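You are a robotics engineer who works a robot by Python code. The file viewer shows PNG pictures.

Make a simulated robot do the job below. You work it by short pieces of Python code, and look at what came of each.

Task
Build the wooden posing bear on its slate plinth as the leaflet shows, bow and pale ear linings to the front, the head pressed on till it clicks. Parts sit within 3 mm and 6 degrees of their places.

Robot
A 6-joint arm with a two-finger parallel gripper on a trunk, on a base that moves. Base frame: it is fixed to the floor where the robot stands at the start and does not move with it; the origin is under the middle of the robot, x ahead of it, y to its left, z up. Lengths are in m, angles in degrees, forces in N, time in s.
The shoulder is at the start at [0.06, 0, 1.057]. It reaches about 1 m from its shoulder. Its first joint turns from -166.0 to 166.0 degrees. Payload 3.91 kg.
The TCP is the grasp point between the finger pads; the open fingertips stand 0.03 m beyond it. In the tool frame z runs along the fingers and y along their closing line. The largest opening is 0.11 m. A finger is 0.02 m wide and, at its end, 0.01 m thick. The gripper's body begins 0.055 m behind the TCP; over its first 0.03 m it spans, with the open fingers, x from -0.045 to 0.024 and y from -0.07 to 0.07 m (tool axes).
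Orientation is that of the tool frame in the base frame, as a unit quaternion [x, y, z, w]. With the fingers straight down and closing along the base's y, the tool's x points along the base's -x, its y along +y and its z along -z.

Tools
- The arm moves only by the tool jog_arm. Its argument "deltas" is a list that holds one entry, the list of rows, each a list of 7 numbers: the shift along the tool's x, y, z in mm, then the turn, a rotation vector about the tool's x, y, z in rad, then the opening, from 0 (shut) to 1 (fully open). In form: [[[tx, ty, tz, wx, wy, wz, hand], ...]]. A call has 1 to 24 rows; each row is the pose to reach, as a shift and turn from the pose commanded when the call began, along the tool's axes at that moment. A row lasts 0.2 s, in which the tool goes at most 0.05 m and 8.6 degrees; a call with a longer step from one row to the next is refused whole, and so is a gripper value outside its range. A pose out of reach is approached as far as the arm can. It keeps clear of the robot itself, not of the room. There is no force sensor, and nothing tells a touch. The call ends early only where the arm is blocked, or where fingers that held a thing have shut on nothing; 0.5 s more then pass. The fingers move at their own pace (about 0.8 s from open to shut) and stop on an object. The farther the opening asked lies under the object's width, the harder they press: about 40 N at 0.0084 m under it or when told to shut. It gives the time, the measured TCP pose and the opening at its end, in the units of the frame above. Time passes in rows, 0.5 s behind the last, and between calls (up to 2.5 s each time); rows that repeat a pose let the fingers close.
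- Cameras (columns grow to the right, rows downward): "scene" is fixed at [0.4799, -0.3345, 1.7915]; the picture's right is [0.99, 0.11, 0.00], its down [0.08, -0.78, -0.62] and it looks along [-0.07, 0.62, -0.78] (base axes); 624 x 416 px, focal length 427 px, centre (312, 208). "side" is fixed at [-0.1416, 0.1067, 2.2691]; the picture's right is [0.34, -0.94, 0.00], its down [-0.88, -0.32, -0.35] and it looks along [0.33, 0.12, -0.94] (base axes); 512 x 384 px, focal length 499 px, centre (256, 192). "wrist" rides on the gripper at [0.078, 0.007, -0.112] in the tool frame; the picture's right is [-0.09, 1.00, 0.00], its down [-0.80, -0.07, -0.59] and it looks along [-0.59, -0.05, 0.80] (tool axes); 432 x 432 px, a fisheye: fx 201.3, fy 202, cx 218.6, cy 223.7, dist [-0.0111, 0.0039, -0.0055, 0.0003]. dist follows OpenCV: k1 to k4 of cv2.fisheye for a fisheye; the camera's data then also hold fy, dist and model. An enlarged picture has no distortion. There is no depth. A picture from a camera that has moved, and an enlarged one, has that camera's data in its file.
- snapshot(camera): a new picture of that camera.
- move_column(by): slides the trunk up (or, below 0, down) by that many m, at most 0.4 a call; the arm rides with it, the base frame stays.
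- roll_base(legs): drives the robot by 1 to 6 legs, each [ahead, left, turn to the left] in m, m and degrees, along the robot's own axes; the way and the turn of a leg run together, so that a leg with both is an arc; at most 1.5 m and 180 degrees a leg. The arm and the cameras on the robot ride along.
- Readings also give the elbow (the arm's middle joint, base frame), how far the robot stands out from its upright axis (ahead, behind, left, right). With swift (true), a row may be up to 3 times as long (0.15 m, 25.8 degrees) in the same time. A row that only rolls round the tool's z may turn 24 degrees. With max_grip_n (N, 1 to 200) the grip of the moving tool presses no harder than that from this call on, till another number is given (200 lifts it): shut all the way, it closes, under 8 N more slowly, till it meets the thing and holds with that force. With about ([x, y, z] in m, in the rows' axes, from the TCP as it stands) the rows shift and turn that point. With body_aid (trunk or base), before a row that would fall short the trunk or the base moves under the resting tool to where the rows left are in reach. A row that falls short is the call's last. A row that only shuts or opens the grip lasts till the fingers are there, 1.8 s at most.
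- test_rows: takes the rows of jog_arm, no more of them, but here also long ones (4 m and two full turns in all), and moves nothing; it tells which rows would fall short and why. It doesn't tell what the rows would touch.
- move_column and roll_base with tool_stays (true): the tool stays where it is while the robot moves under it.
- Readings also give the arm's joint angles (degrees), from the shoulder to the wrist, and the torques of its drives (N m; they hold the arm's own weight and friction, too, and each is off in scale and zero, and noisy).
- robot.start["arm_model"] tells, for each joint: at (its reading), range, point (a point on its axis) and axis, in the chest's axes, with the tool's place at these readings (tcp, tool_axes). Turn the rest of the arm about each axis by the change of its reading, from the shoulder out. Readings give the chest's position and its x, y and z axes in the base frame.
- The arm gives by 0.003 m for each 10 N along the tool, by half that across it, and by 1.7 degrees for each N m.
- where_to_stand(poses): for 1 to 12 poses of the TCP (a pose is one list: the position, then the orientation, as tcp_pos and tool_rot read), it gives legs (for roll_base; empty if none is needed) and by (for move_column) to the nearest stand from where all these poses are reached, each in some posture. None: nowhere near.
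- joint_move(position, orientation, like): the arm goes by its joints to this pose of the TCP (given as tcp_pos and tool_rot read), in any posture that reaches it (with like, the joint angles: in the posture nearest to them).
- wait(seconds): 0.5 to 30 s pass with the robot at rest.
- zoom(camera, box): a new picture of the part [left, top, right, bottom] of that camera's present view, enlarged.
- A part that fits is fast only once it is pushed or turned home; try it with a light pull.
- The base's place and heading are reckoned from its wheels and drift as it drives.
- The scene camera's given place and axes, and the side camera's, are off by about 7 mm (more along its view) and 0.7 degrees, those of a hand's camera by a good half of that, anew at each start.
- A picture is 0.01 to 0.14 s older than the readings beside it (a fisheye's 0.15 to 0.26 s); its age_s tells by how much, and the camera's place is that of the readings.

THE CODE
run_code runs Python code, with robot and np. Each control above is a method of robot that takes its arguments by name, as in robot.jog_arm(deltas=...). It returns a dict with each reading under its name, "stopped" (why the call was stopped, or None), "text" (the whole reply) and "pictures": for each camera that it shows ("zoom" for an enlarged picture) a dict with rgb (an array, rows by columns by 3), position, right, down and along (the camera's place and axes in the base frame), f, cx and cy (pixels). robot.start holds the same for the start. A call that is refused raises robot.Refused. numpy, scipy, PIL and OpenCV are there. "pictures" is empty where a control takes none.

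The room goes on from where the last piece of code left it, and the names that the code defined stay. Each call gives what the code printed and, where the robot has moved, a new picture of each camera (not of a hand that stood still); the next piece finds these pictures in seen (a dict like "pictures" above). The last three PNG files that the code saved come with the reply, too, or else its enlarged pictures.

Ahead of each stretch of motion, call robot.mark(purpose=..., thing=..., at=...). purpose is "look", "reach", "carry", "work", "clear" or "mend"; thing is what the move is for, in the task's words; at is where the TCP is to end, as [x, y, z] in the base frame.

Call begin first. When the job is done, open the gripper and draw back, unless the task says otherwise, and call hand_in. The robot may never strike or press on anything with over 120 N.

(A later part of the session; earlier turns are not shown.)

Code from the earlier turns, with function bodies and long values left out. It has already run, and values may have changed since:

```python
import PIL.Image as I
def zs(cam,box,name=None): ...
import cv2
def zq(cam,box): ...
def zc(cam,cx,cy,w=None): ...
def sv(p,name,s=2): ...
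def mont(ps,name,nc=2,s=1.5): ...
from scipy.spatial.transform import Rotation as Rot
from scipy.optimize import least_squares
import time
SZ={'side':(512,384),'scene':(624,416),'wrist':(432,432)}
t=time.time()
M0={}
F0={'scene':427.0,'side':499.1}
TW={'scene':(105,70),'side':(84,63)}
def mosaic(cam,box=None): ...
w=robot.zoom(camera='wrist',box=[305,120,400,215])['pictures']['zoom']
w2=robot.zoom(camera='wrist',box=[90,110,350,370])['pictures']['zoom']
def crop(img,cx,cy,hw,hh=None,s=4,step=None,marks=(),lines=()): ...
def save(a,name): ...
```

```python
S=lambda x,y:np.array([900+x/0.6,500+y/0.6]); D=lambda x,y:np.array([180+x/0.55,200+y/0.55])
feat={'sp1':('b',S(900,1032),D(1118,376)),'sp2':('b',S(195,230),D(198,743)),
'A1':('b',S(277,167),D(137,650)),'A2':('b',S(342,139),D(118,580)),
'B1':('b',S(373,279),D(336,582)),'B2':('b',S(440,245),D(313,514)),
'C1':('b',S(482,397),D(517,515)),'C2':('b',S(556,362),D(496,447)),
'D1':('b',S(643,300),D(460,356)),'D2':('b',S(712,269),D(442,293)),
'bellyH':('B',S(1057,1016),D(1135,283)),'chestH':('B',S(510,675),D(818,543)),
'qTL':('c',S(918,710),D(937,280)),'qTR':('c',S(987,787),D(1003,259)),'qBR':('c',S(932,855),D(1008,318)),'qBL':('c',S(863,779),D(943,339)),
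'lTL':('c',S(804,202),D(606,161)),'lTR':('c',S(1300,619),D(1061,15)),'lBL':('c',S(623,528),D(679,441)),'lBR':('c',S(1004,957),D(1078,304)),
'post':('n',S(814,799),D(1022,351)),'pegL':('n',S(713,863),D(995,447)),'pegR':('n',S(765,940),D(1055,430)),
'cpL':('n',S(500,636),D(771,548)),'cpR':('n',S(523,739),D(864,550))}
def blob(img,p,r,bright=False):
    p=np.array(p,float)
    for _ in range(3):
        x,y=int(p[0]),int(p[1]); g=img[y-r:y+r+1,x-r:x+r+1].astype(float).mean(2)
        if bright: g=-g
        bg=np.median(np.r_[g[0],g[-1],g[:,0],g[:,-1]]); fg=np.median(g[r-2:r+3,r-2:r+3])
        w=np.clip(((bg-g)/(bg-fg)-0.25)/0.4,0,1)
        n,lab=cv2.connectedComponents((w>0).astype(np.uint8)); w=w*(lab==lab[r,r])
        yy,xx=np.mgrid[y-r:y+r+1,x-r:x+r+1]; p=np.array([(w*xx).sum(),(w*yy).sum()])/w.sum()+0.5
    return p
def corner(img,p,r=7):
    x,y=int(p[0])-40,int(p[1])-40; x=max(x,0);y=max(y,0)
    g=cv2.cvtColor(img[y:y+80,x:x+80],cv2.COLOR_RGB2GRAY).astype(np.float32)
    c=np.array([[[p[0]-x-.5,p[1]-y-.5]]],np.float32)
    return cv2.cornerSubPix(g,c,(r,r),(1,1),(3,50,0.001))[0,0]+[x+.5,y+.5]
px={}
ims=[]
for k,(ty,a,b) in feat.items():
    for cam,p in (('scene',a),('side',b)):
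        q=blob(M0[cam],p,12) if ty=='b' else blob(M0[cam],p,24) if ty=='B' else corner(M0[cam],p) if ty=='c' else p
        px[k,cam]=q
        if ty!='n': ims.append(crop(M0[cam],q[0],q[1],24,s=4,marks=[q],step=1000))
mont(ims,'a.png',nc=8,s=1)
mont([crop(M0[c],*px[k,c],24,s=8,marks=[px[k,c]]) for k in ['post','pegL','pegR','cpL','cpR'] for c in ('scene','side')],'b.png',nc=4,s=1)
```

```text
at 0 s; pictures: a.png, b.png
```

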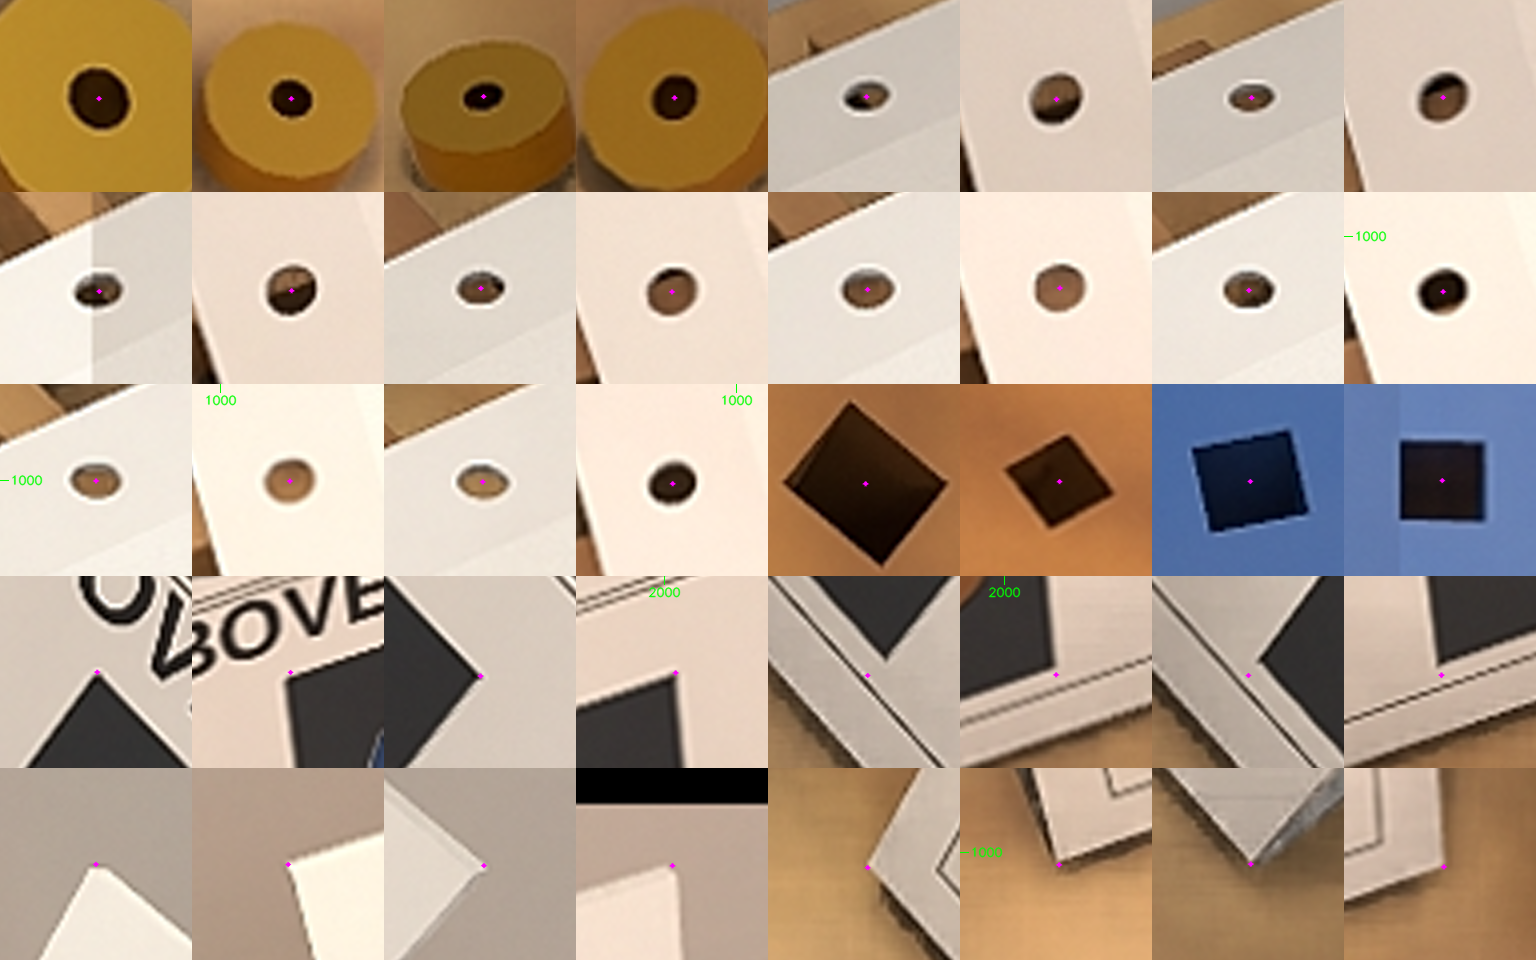

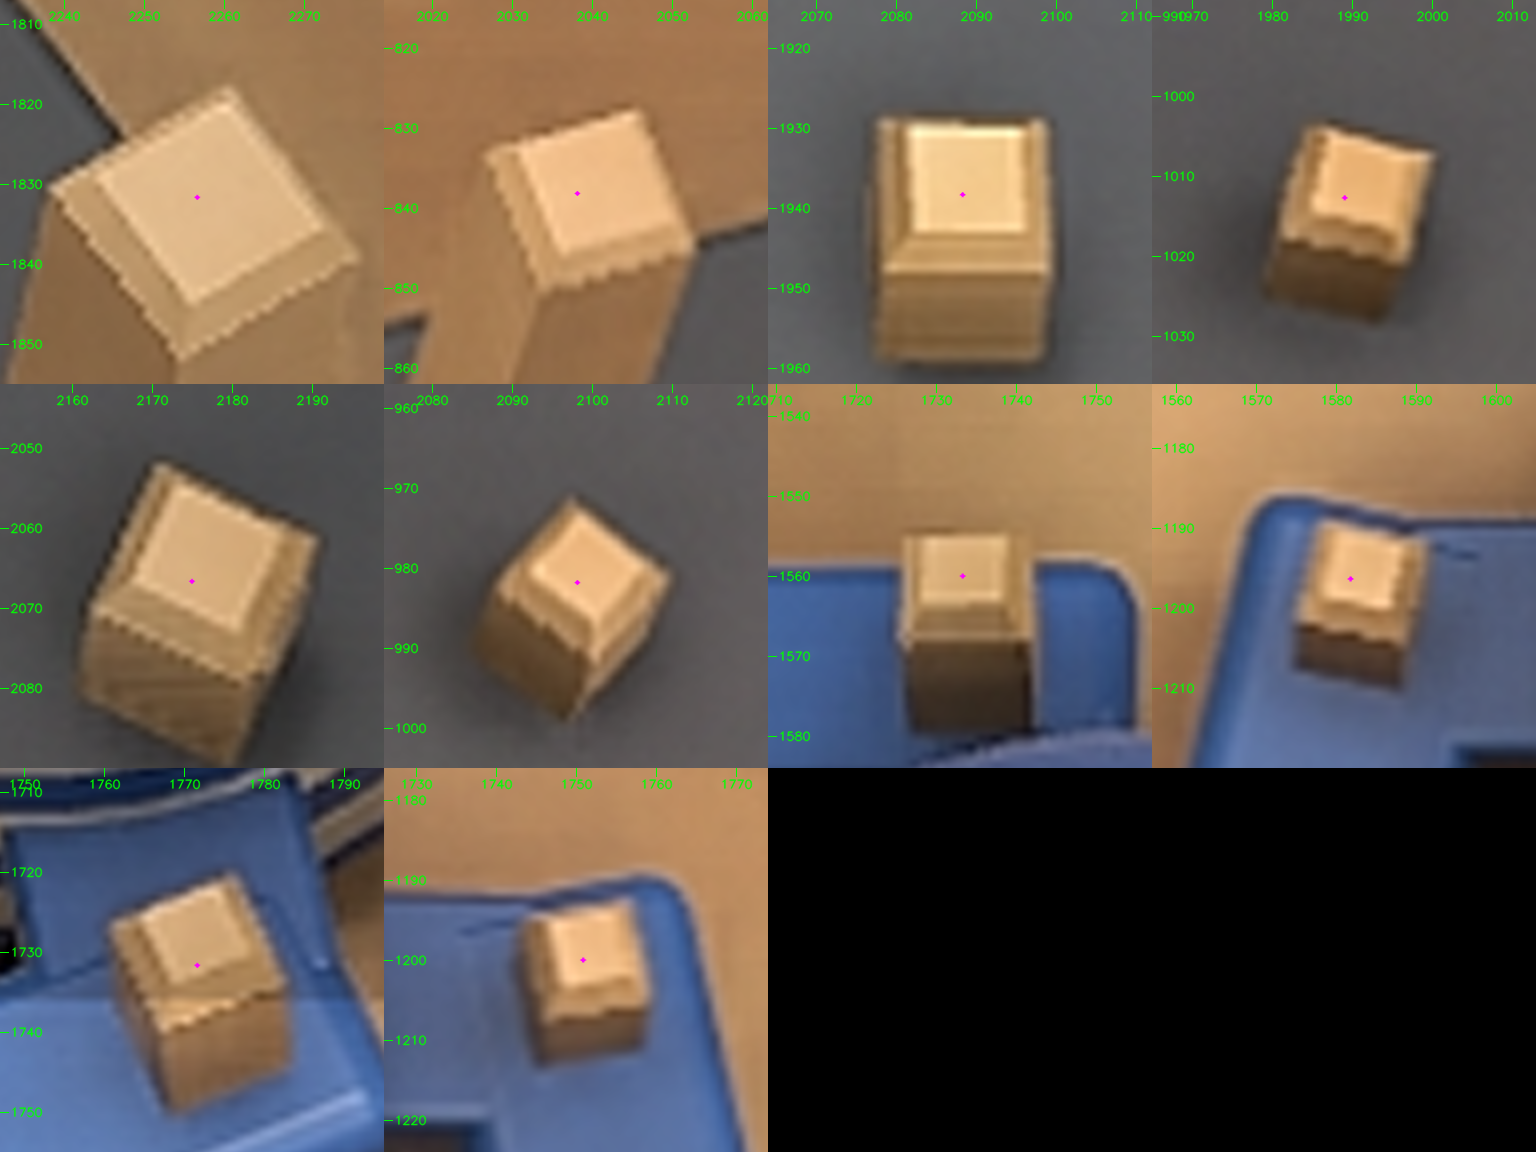

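```python
from scipy.ndimage import map_coordinates, gaussian_filter
man={'post':((2258.3,1832.2),(2040.8,837.25)),'pegL':((2088.8,1936.4),(1991.2,1010.6)),'pegR':((2176.9,2064.06),(2099.5,979.6)),'cpL':((1733.4,1559.2),(1583.3,1195.2)),'cpR':((1771.6,1727.5),(1751.5,1198.0))}
for k,(a,b) in man.items(): px[k,'scene']=np.array(a); px[k,'side']=np.array(b)
def samp(img,P):
    P=np.asarray(P,np.float32)-0.5
    return cv2.remap(img.astype(np.float32) if img.size<2e6 else img,P[...,0],P[...,1],cv2.INTER_CUBIC,borderMode=cv2.BORDER_REPLICATE).astype(float)
def edge_pts(img,P,N,r=4,sm=0.8):
    s=np.arange(-r-2,r+2.01,0.25); Q=P[:,None,:]+s[None,:,None]*N[:,None,:]
    T=np.stack([-N[:,1],N[:,0]],1)[:,None,:]
    v=sum(samp(img,Q+k*T) for k in(-1,0,1))/3; g=np.linalg.norm(gaussian_filter(v,(0,sm*4,0),order=(0,1,0)),axis=2)*4
    g[:,:8]=0;g[:,-8:]=0
    i=g.argmax(1); ii=np.arange(len(P)); i=np.clip(i,1,len(s)-2)
    a,b,c=g[ii,i-1],g[ii,i],g[ii,i+1]; d=s[i]+0.25*np.clip(0.5*(a-c)/(a-2*b+c-1e-9),-1,1)
    return P+d[:,None]*N,b,d
def fitline(img,a,b,r=4,m=0.12):
    a=np.array(a,float);b=np.array(b,float);L=np.linalg.norm(b-a);t=(b-a)/L;n=np.array([-t[1],t[0]])
    u=np.linspace(m,1-m,int(min(max(L,6),60)));P=a+u[:,None]*(b-a)
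    Q,g,d=edge_pts(img,P,np.tile(n,(len(P),1)),r)
    f=least_squares(lambda x:x[0]*(1-u)+x[1]*u-d,[np.median(d)]*2,loss='cauchy',f_scale=0.4).x
    return np.cross(np.r_[a+f[0]*n,1],np.r_[b+f[1]*n,1])
def fitpoly(img,C,r=4):
    C=np.array(C,float)
    for rr in (r,2):
        Ls=[fitline(img,C[i],C[(i+1)%len(C)],rr) for i in range(len(C))]
        C=np.array([(lambda h:h[:2]/h[2])(np.cross(Ls[i-1],Ls[i])) for i in range(len(C))])
    return C
for cam in('scene','side'):
    ks=['qTL','qTR','qBR','qBL']; C=fitpoly(M0[cam],[feat[k][1 if cam=='scene' else 2] for k in ks])
    for k,c in zip(ks,C): px[k,cam]=c
def orth(R):
    u,s,v=np.linalg.svd(R); return u@v
def camR(p): return orth(np.array([p['right'],p['down'],p['along']]).T)
C0={c:(np.array(robot.start['pictures'][c]['position']),camR(robot.start['pictures'][c])) for c in SZ}
CAM=dict(C0)
def nrm(cam,p): W,H=SZ[cam]; return (np.array(p,float)-[W*3,H*3])/(6*F0[cam])
def ray(cp,n): d=cp[1]@np.r_[n,1]; return cp[0],d/np.linalg.norm(d)
def tri(rays):
    A=sum(np.eye(3)-np.outer(d,d) for o,d in rays); b=sum((np.eye(3)-np.outer(d,d))@o for o,d in rays)
    x=np.linalg.solve(A,b); return x,[np.linalg.norm(np.cross(x-o,d))*1000 for o,d in rays]
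def tri2(a,b): return tri([ray(CAM['scene'],nrm('scene',a)),ray(CAM['side'],nrm('side',b))])
np.set_printoptions(precision=4,suppress=True,linewidth=150)
PT={}
for k in feat:
    PT[k],e=tri2(px[k,'scene'],px[k,'side']); print(k,PT[k],np.round(e,1))
WK=dict(fx=201.3,fy=202.,cx=218.6,cy=223.7,d=[-0.0111,0.0039,-0.0055,0.0003])
def fish(v):
    v=np.atleast_2d(v); r=np.hypot(v[:,0],v[:,1]); th=np.arctan2(r,v[:,2]); d=WK['d']
    t=th*(1+d[0]*th**2+d[1]*th**4+d[2]*th**6+d[3]*th**8)
    return np.stack([WK['cx']+WK['fx']*t*v[:,0]/(r+1e-12),WK['cy']+WK['fy']*t*v[:,1]/(r+1e-12)],1)
def wz(cp,X,w=40):
    c=fish((np.array(X)-cp[0])@cp[1])[0]
    l=int(np.clip(c[0]-w/2,0,432-w));t=int(np.clip(c[1]-w/2,0,432-w))
    return robot.zoom(camera='wrist',box=[l,t,l+w,t+w])['pictures']['zoom']
Z0=[wz(C0['wrist'],X,w) for X,w in [((PT['qTL']+PT['qBR'])/2,40),((PT['pegL']+PT['pegR'])/2,40),(PT['chestH']-[0,0,.01],40),(PT['lBR'],40)]]
mont([crop(z['rgb'],216,216,216,s=2) for z in Z0],'a.png',s=1)
```

```text
sp1 [0.6457 0.0015 0.8105] [1.7 1.7]
sp2 [0.0091 0.6897 0.7908] [6.4 6.4]
A1 [0.0679 0.7787 0.797 ] [6.9 6.9]
A2 [0.1229 0.8273 0.7973] [7.2 7.2]
B1 [0.1908 0.6321 0.8026] [5.8 5.8]
B2 [0.2446 0.6816 0.8027] [6.1 6.1]
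C1 [0.31   0.4977 0.8077] [4.9 4.9]
C2 [0.3671 0.5435 0.8076] [5.1 5.1]
D1 [0.4375 0.6083 0.826 ] [5.4 5.4]
D2 [0.4953 0.6529 0.826 ] [5.5 5.5]
bellyH [0.7379 0.0137 0.8324] [1.3 1.3]
chestH [0.3717 0.2181 0.8347] [3.4 3.4]
qTL [0.6498 0.1966 0.8729] [2.4 2.4]
qTR [0.695  0.1439 0.8738] [2.1 2.1]
qBR [0.6696 0.1211 0.8116] [2. 2.]
qBL [0.6243 0.1738 0.8108] [2.4 2.4]
lTL [0.5518 0.4824 1.0655] [4.9 4.9]
lTR [0.826  0.1602 1.0731] [1.8 1.8]
lBL [0.4382 0.3829 0.796 ] [3.9 3.9]
lBR [0.7154 0.0597 0.802 ] [1.6 1.6]
post [0.5779 0.0971 0.9271] [2.1 2.1]
pegL [0.5225 0.0922 0.8336] [2.4 2.4]
pegR [0.5585 0.044  0.8342] [2.2 2.2]
cpL [0.358  0.259  0.8193] [3.5 3.5]
cpR [0.3855 0.1772 0.8211] [3.2 3.2]
at 0 s; pictures: a.png
```

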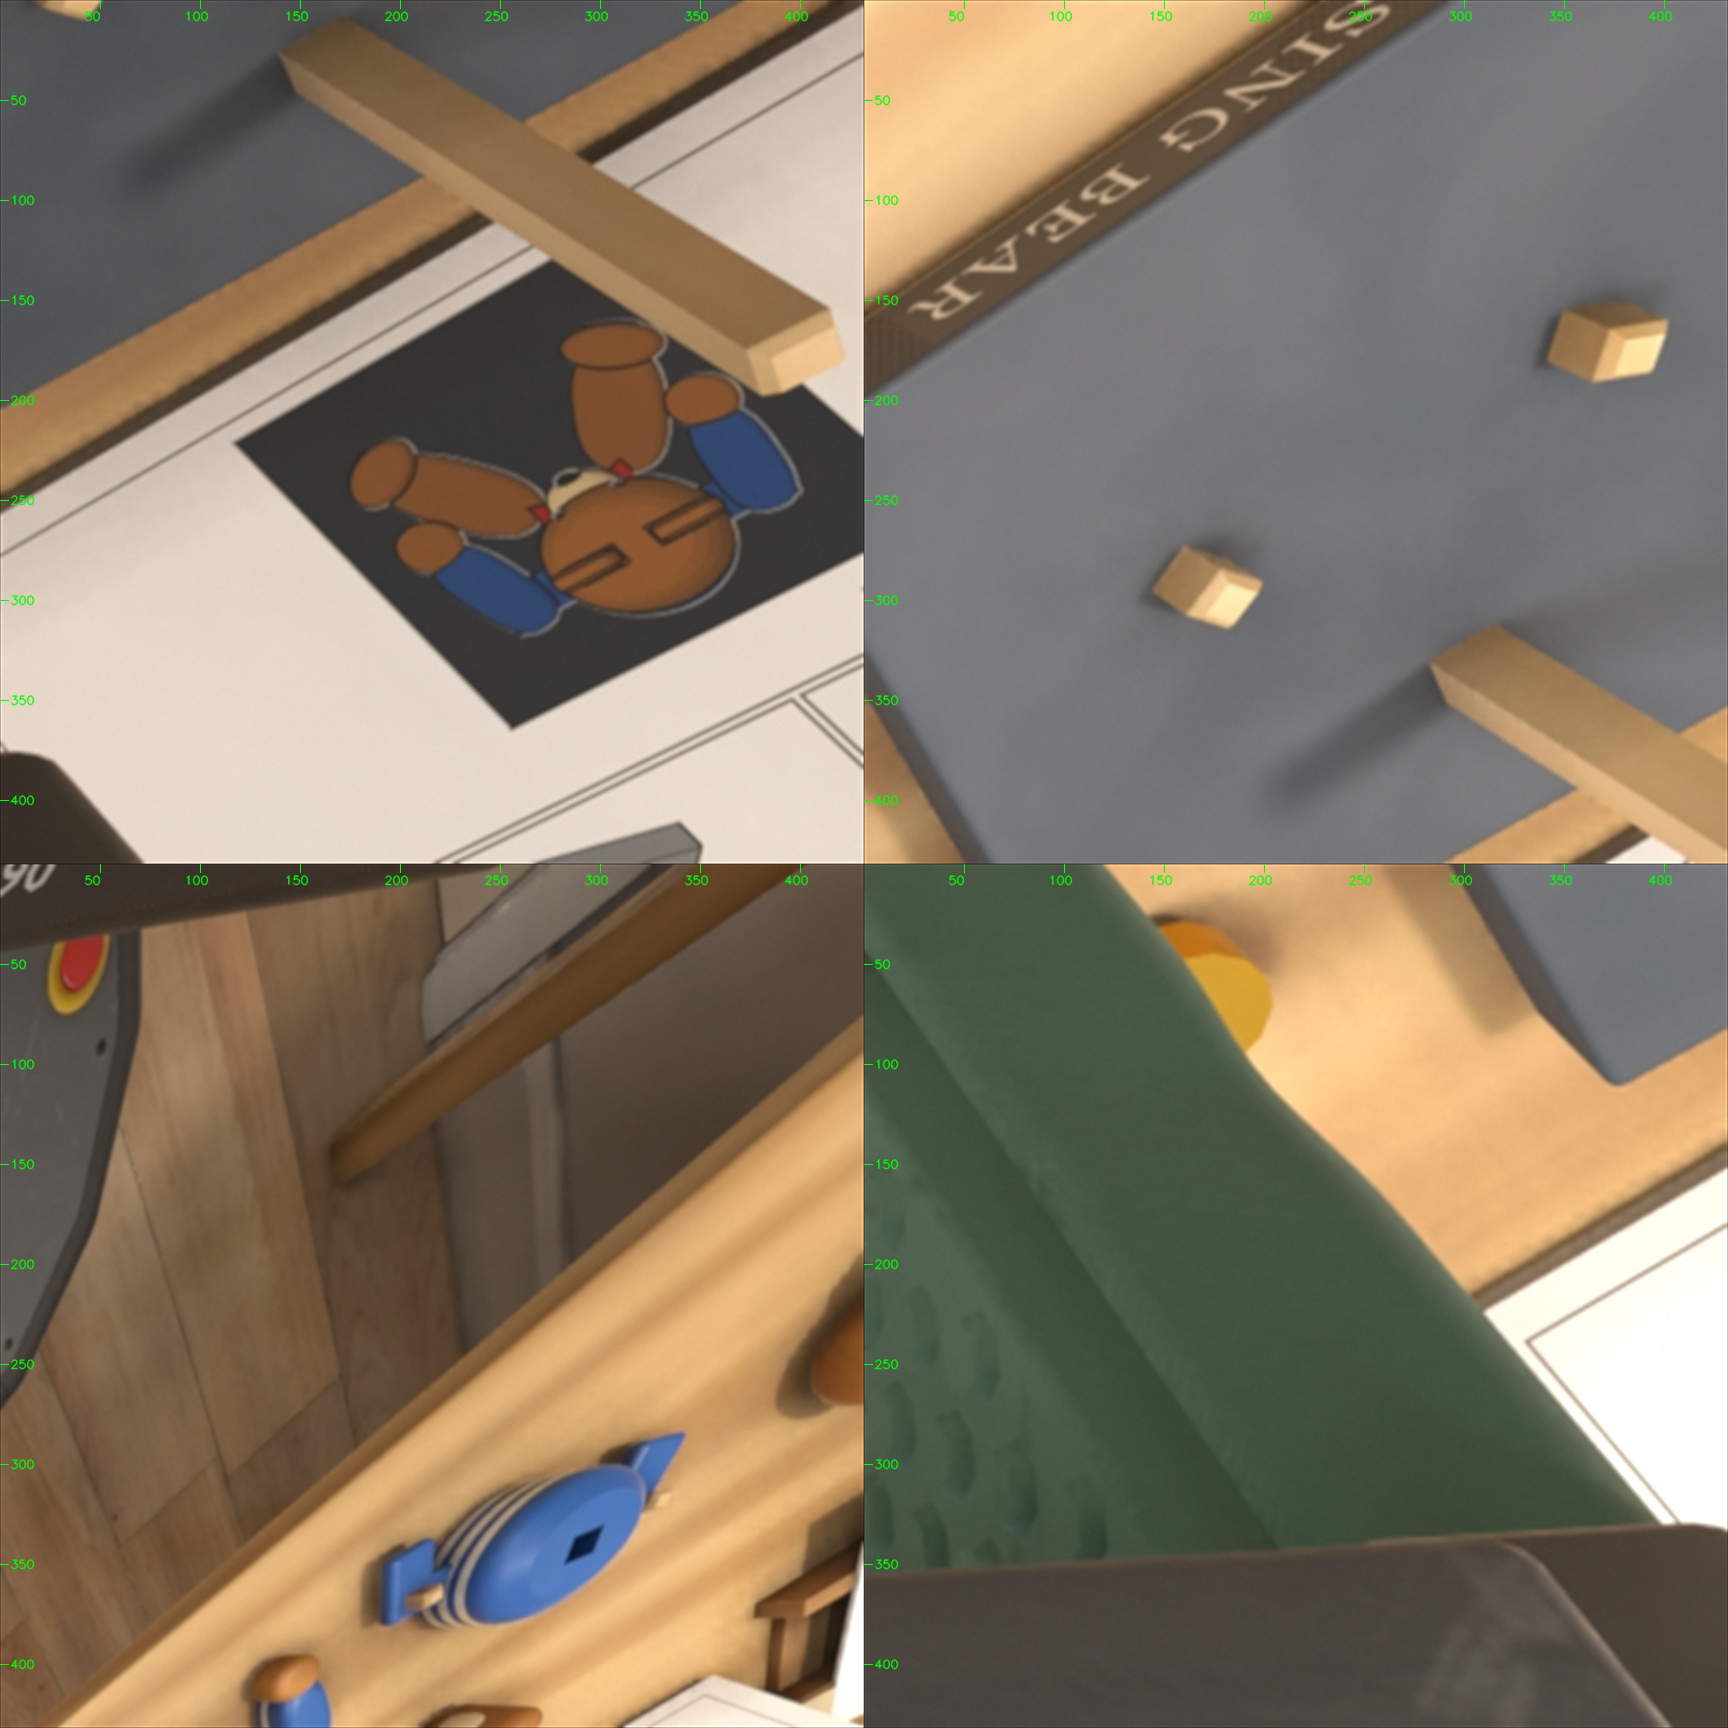

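```python
def pose_of(r): return np.array(r['tcp_pos'],float),Rot.from_quat(r['tool_rot']).as_matrix()
def mul(a,b): return a[0]+a[1]@b[0],a[1]@b[1]
def inv(a): return -a[1].T@a[0],a[1].T
T0=pose_of(robot.start); HE0=mul(inv(T0),C0['wrist']); print(HE0)
r=robot.snapshot(camera='wrist'); print(r['text']); print(r.keys())
def pj(cp,z,X):
    v=(np.atleast_2d(X)-cp[0])@cp[1]; return v[:,:2]/v[:,2:]*z['f']+[z['cx'],z['cy']]
ZF=[wz(HE0,[0,s*0.058,0.02],40) for s in(-1,1)]+[wz(HE0,[0,s*0.058,0.0],80) for s in(-1,1)]
def fing(s,w=0.11): return np.array([[.01,s*w/2,-.03],[.01,s*w/2,.03],[-.01,s*w/2,.03],[-.01,s*w/2,-.03]])
mont([crop(z['rgb'],216,216,216,s=2,lines=[pj(HE0,z,fing(s)) for s in(-1,1)]) for z in ZF],'a.png',s=1)
```

```text
(array([ 0.0777,  0.0053, -0.1106]), array([[-0.0862, -0.8006, -0.593 ],
       [ 0.9963, -0.0689, -0.0517],
       [ 0.0005, -0.5952,  0.8036]]))
taken
dict_keys(['stopped', 'text', 'taken', 'pictures'])
at 0 s; pictures: a.png
```

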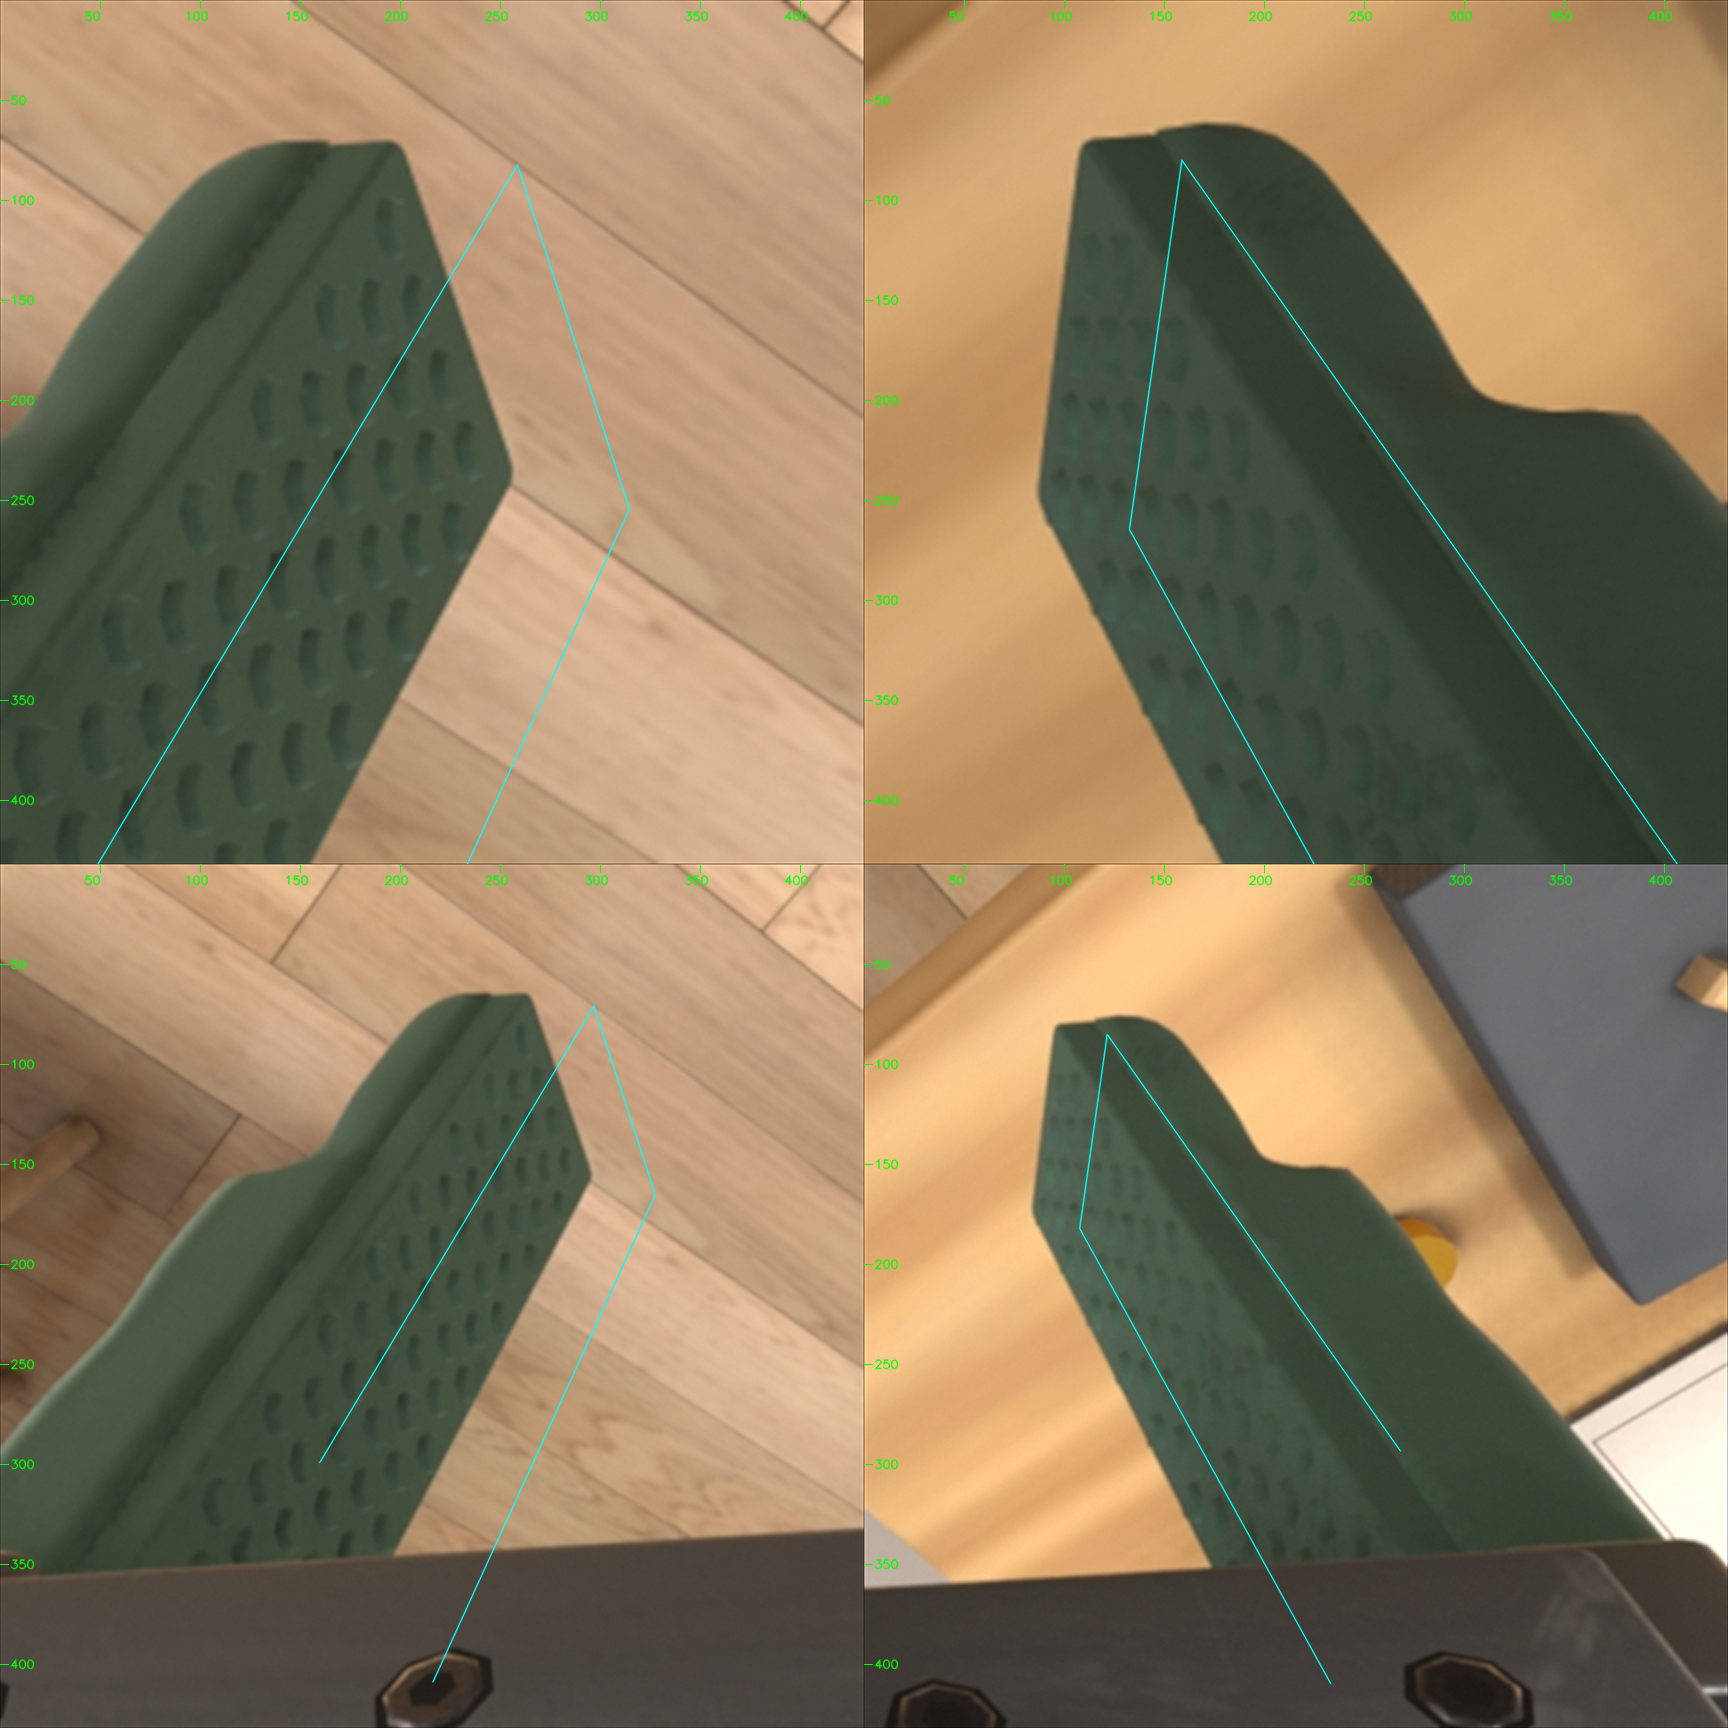

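```python
def zn(z,p): return (np.array(p,float)-[z['cx'],z['cy']])/z['f']
OBS=[]  # (view, name, n, sigma)
for (k,c),p in px.items(): OBS.append((c,k,nrm(c,p),(1.5 if k[0]=='l' else 0.5)/(6*F0[c])))
SHOT={'w0':dict(T=T0,st=0,cam=C0['wrist'])}
for z,k,p,s in [(Z0[0],'qBR',(117,221),.7),(Z0[0],'qTR',(256,365),.7),(Z0[0],'post',(403,182.5),1),(Z0[1],'pegR',(187,302.5),1),(Z0[1],'pegL',(388.5,177.5),1),(Z0[2],'chestH',(292,341.5),.7),(Z0[2],'cpR',(217,365),1.5),(Z0[2],'cpL',(331,318),2)]:
    OBS.append(('w0',k,zn(z,p),s/z['f']))
FOBS=[(1,-.055,zn(ZF[0],(201,70.5))),(-1,-.055,zn(ZF[0],(257.5,237))),(1,.055,zn(ZF[1],(108.5,70))),(-1,.055,zn(ZF[1],(86.5,249)))]
LEV=[['sp1','sp2'],['A1','A2','B1','B2','C1','C2'],['lBL','lBR'],['lTL','lTR'],['D1','D2'],['pegL','pegR'],['cpL','cpR'],['qTL','qTR'],['qBL','qBR']]
def dT(x): return np.array(x[:3]),Rot.from_rotvec(x[3:6]).as_matrix()
Rz=lambda a:Rot.from_euler('z',a,degrees=True).as_matrix()
STN={0:(np.zeros(3),np.eye(3))}
SIGP,SIGR=0.0006,0.08
def BA(verbose=True):
    global HE
    names=sorted({o[1] for o in OBS}); shots=list(SHOT); sts=sorted({s['st'] for s in SHOT.values()}-{0})
    n0=20; n1=n0+6*len(shots); n2=n1+3*len(sts)
    def unpack(x):
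        cam={'scene':mul(C0['scene'],dT(x[:6])),'side':mul(C0['side'],dT(x[6:12]))}; he=mul(HE0,dT(x[12:18]))
        st={0:STN[0]}
        for i,s in enumerate(sts): v=x[n1+3*i:n1+3*i+3]; st[s]=(np.r_[v[:2],0],Rz(np.degrees(v[2])))
        for i,s in enumerate(shots): cam[s]=mul(mul(mul(st[SHOT[s]['st']],SHOT[s]['T']),dT(x[n0+6*i:n0+6*i+6])),he)
        return cam,he,st,dict(zip(names,x[n2:].reshape(-1,3)))
    def res(x):
        cam,he,st,P=unpack(x); r=[]
        for v,k,n,s in OBS: q=(P[k]-cam[v][0])@cam[v][1]; r+=list((q[:2]/q[2]-n)/s)
        for sx,y,n in FOBS: q=(np.array([sx*(.0097+x[18]),y,.03+x[19]])-he[0])@he[1]; r+=list((q[:2]/q[2]-n)/0.001)
        for g in LEV:
            z=np.array([P[k][2] for k in g]); r+=list((z-z.mean())/(0.0006 if g[0][0]=='l' else 0.0002))
        d=np.radians
        r+=list(x[:12]/np.tile([.005,.005,.01,d(.6),d(.6),d(.6)],2))+list(x[12:18]/[.003,.003,.004,d(.35),d(.35),d(.35)])+[x[18]/.001,x[19]/.0005]
        r+=list(x[n0:n1]/np.tile([SIGP]*3+[d(SIGR)]*3,len(shots)))+list(x[n1:n2]/np.tile([.02,.02,d(2)],len(sts)))
        return np.array(r)
    x0=np.r_[np.zeros(n2),np.concatenate([PT[k] for k in names])]
    s=least_squares(res,x0,x_scale='jac',method='lm'); cam,HE,st,P=unpack(s.x); CAM.update(cam); PT.update(P); STN.update(st)
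    if verbose:
        sd=np.sqrt(np.diag(np.linalg.inv(s.jac.T@s.jac))); u=np.r_[[1000]*3,[57.3]*3]
        print('cost',2*s.cost,'dof',len(s.fun)-len(x0))
        for i,n in enumerate(['scene','side','HE']): print(n,np.round(s.x[6*i:6*i+6]*u,2),np.round(sd[6*i:6*i+6]*u,2))
        print('tip',s.x[18:20])
        for i,n in enumerate(shots): print(n,np.round(s.x[n0+6*i:n0+6*i+6]*u,2))
        print('stations',s.x[n1:n2])
        i=names.index('post'); print('post',P['post'],sd[n2+3*i:n2+3*i+3])
        for j,o in enumerate(OBS):
            if np.abs(s.fun[2*j:2*j+2]).max()>2.5: print('  big',o[:2],s.fun[2*j:2*j+2])
BA()
for k in PT: print(k,PT[k])
```

```text
cost 25.251733473699076 dof 71
scene [ 8.19 -2.09  3.64  1.26 -0.41  0.03] [2.08 2.2  3.76 0.11 0.14 0.15]
side [-0.72  0.67  4.36  0.29 -0.4  -0.35] [3.82 3.56 7.84 0.15 0.15 0.15]
HE [ 5.28  1.08  1.52 -0.03 -0.01 -0.15] [0.61 0.52 0.46 0.16 0.19 0.08]
tip [-0.0002 -0.    ]
w0 [ 0.11 -0.05 -0.01  0.01  0.    0.02]
stations []
post [0.5742 0.1131 0.9449] [0.0018 0.0023 0.0025]
sp1 [0.64   0.02   0.8324]
sp2 [0.0098 0.6885 0.8324]
A1 [0.0668 0.7757 0.8395]
A2 [0.1202 0.8239 0.8396]
B1 [0.1878 0.635  0.8395]
B2 [0.2403 0.6841 0.8396]
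C1 [0.3059 0.5054 0.8395]
C2 [0.3618 0.5507 0.8396]
D1 [0.4306 0.6147 0.8579]
D2 [0.4872 0.6592 0.8579]
bellyH [0.7309 0.0322 0.8533]
chestH [0.3689 0.2316 0.8593]
qTL [0.6437 0.2119 0.8939]
qTR [0.6887 0.1602 0.8939]
qBR [0.6629 0.1379 0.8344]
qBL [0.618  0.1896 0.8343]
lTL [0.5464 0.4925 1.0853]
lTR [0.8214 0.176  1.0853]
lBL [0.4329 0.394  0.8246]
lBR [0.7082 0.0777 0.8246]
post [0.5742 0.1131 0.9449]
pegL [0.5184 0.1085 0.8555]
pegR [0.5542 0.0613 0.8556]
cpL [0.355  0.2718 0.8454]
cpR [0.3827 0.1916 0.8454]
at 0 s; pictures: none, as the robot has not moved
```

```python
def V(cam,img): W,H=SZ[cam]; return dict(rgb=img,f=6*F0[cam],cx=3*W,cy=3*H,key=cam)
VS,VD=V('scene',M0['scene']),V('side',M0['side'])
def cpof(v): return v['cp'] if 'cp' in v else CAM[v['key']]
def prj(v,X): return pj(cpof(v),v,X)
def vray(v,p): return ray(cpof(v),zn(v,p))
def onz(v,p,z): o,d=vray(v,p); return o+d*(z-o[2])/d[2]
def plane_img(v,c,ex,ey,half,s=8,grid=10,lines=()):
    hx,hy=(half,half) if np.isscalar(half) else half
    nx,ny=int(2*hx*s),int(2*hy*s); u=((np.arange(nx)+.5)/s-hx)/1000; w=(hy-(np.arange(ny)+.5)/s)/1000
    X=np.array(c)+u[None,:,None]*ex+w[:,None,None]*ey
    P=prj(v,X.reshape(-1,3)).reshape(ny,nx,2).astype(np.float32)-.5
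    o=cv2.remap(v['rgb'],P[...,0],P[...,1],cv2.INTER_CUBIC)
    if grid:
        g=o.copy()
        for k in range(-int(hx//grid),int(hx//grid)+1):
            x=int((hx+k*grid)*s); cv2.line(g,(x,0),(x,ny),(0,255,0) if k else (255,0,255),1)
        for k in range(-int(hy//grid),int(hy//grid)+1):
            y=int((hy-k*grid)*s); cv2.line(g,(0,y),(nx,y),(0,255,0) if k else (255,0,255),1)
        o=cv2.addWeighted(o,.7,g,.3,0)
        for k in range(-int(hx//grid),int(hx//grid)+1): cv2.putText(o,str(k*grid),(int((hx+k*grid)*s)-8,12),0,.4,(0,255,0),1,cv2.LINE_AA)
        for k in range(-int(hy//grid),int(hy//grid)+1): cv2.putText(o,str(k*grid),(2,int((hy-k*grid)*s)+4),0,.4,(0,255,0),1,cv2.LINE_AA)
    for L in lines:
        L=np.array(L,float); Q=np.stack([(hx+L[:,0])*s-.5,(hy-L[:,1])*s-.5],1); cv2.polylines(o,[np.round(Q*16).astype(np.int32)],False,(0,255,255),1,cv2.LINE_AA,4)
    return o
def ortho(v,c,yaw,half,s=8,grid=10,lines=()): R=Rz(yaw); return plane_img(v,c,R[:,0],R[:,1],half,s,grid,lines)
d=PT['pegL']-PT['pegR']; print(np.degrees(np.arctan2(d[1],d[0]))-90,np.linalg.norm(d))
ex=PT['qBR']-PT['qBL']; ey=PT['qTL']-PT['qBL']; print(np.linalg.norm(ex),np.linalg.norm(ey)); 
qc=(PT['qTL']+PT['qBR']+PT['qTR']+PT['qBL'])/4
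save(plane_img(VS,qc,ex/np.linalg.norm(ex),ey/np.linalg.norm(ey),40,14,5),'b.png')
mont([ortho(v,np.r_[PT['post'][:2],0.8445],37.2,(125,100),4) for v in(VS,VD)],'a.png',s=1)
```

```text
37.1220329880026 0.05922728368187551
0.0684779767742729 0.06857149601499836
at 0 s; pictures: b.png, a.png
```

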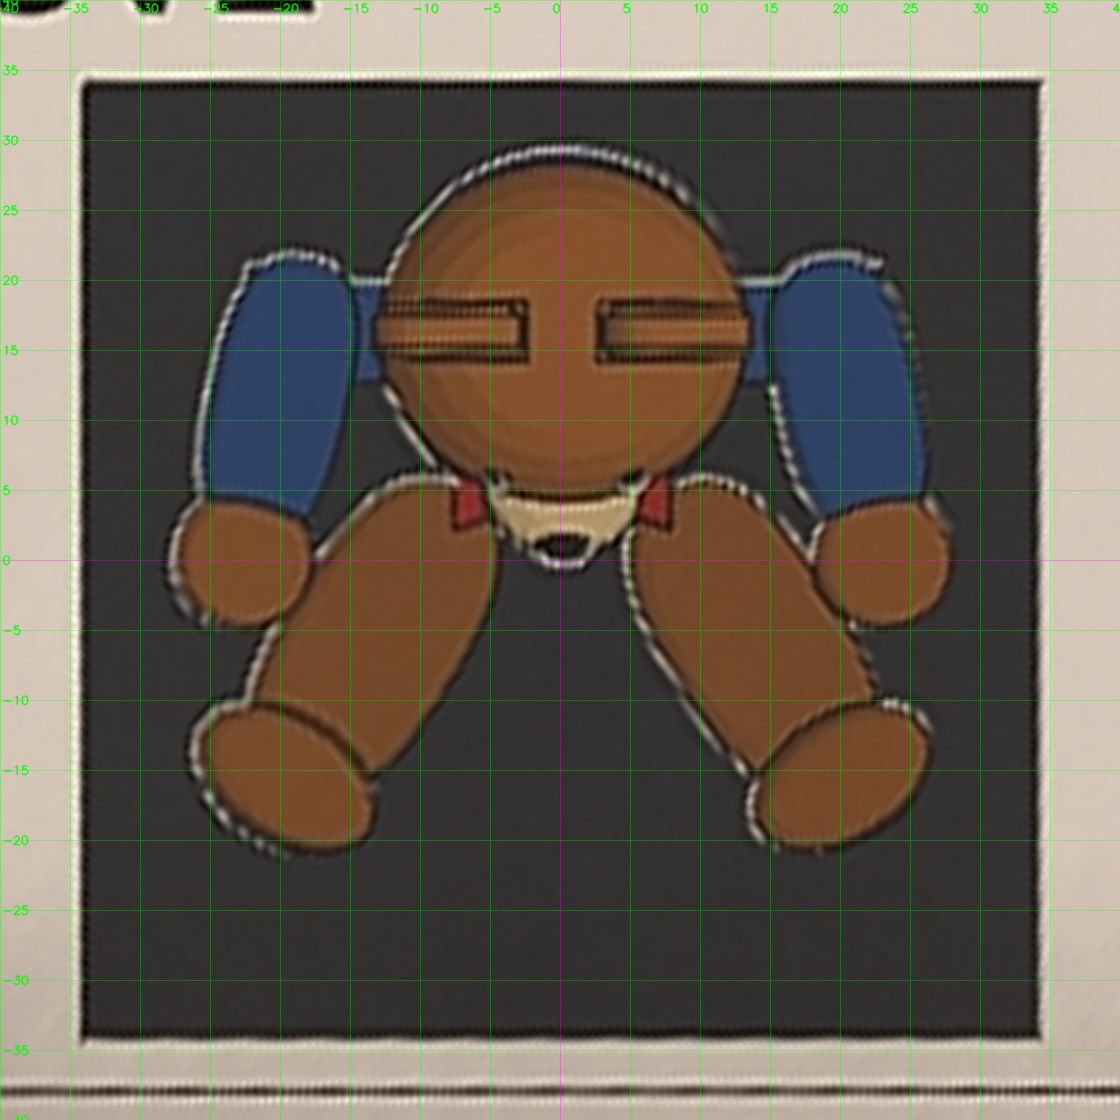

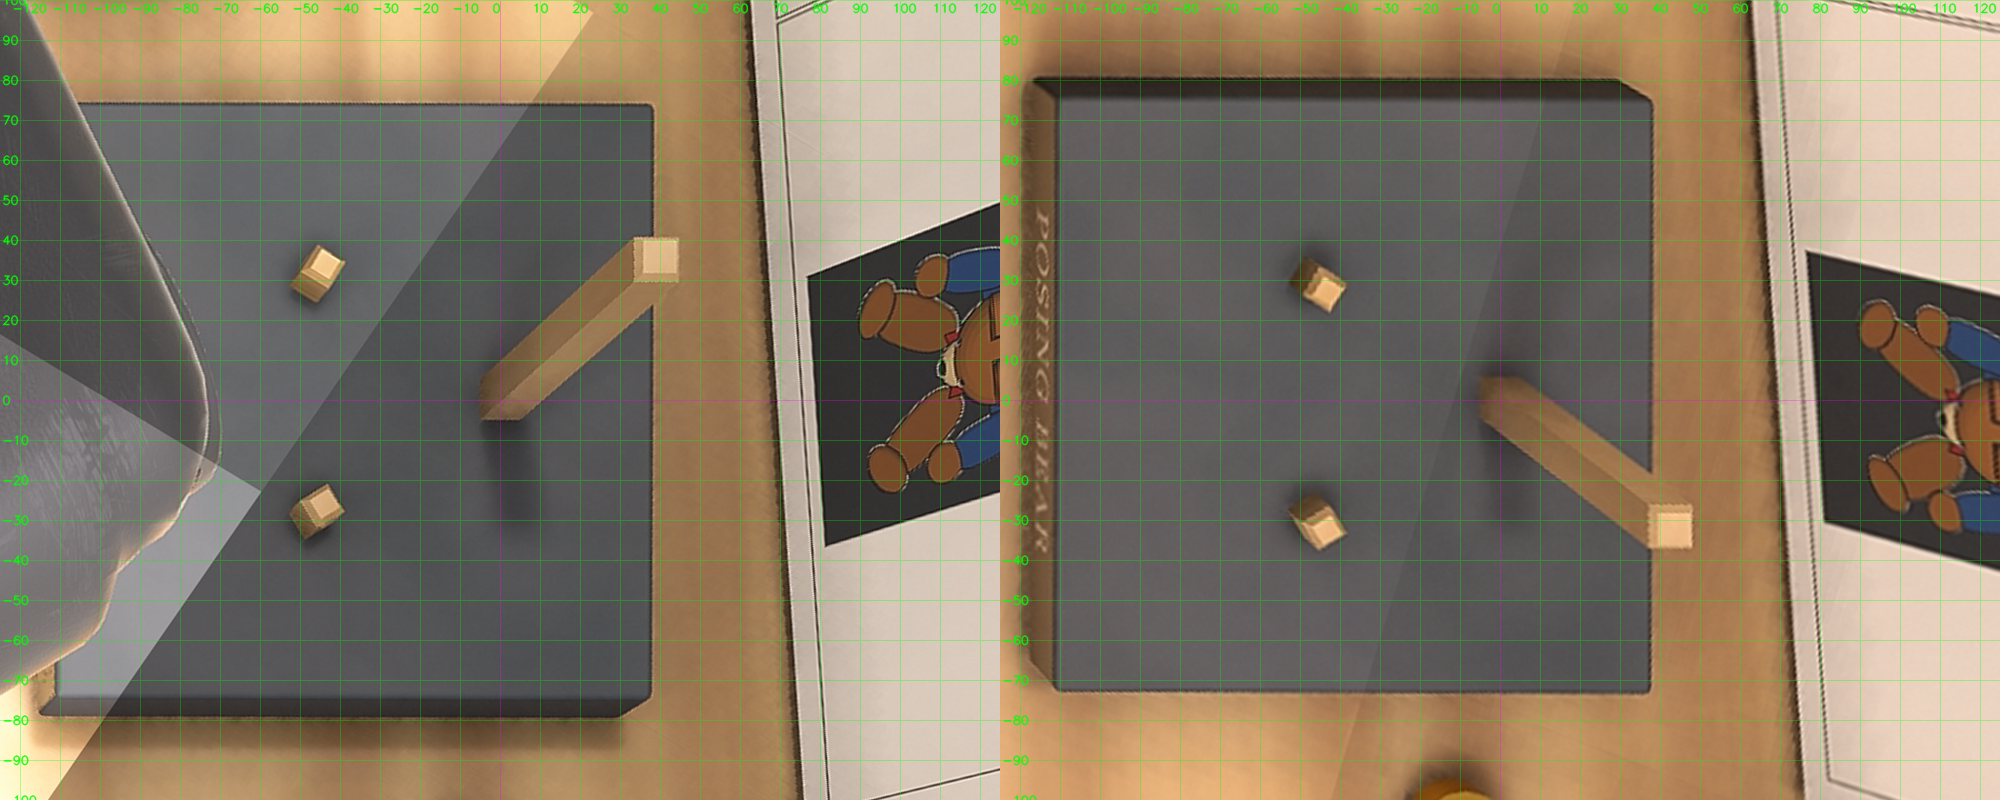

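```python
ZT=0.8235
bow=onz(VS,S(1296,885),ZT+.007); print(bow,onz(VD,D(1068,126),ZT+.007))
mont([ortho(v,c,y,h,s) for v in(VS,VD) for c,y,h,s in[(PT['bellyH'],0,40,8),(bow,0,40,8),(PT['chestH'],19,64,5)]],'a.png',nc=3,s=1)
mont([ortho(v,c,y,10,24,2) for v in(VS,VD) for c,y in[(PT['post'],37.2),(PT['pegL'],37.2-32),(PT['pegR'],37.2+32),(PT['cpR'],31)]],'b.png',nc=4,s=1)
```

```text
[0.8999 0.1449 0.8305] [0.8986 0.1451 0.8305]
at 0 s; pictures: a.png, b.png
```

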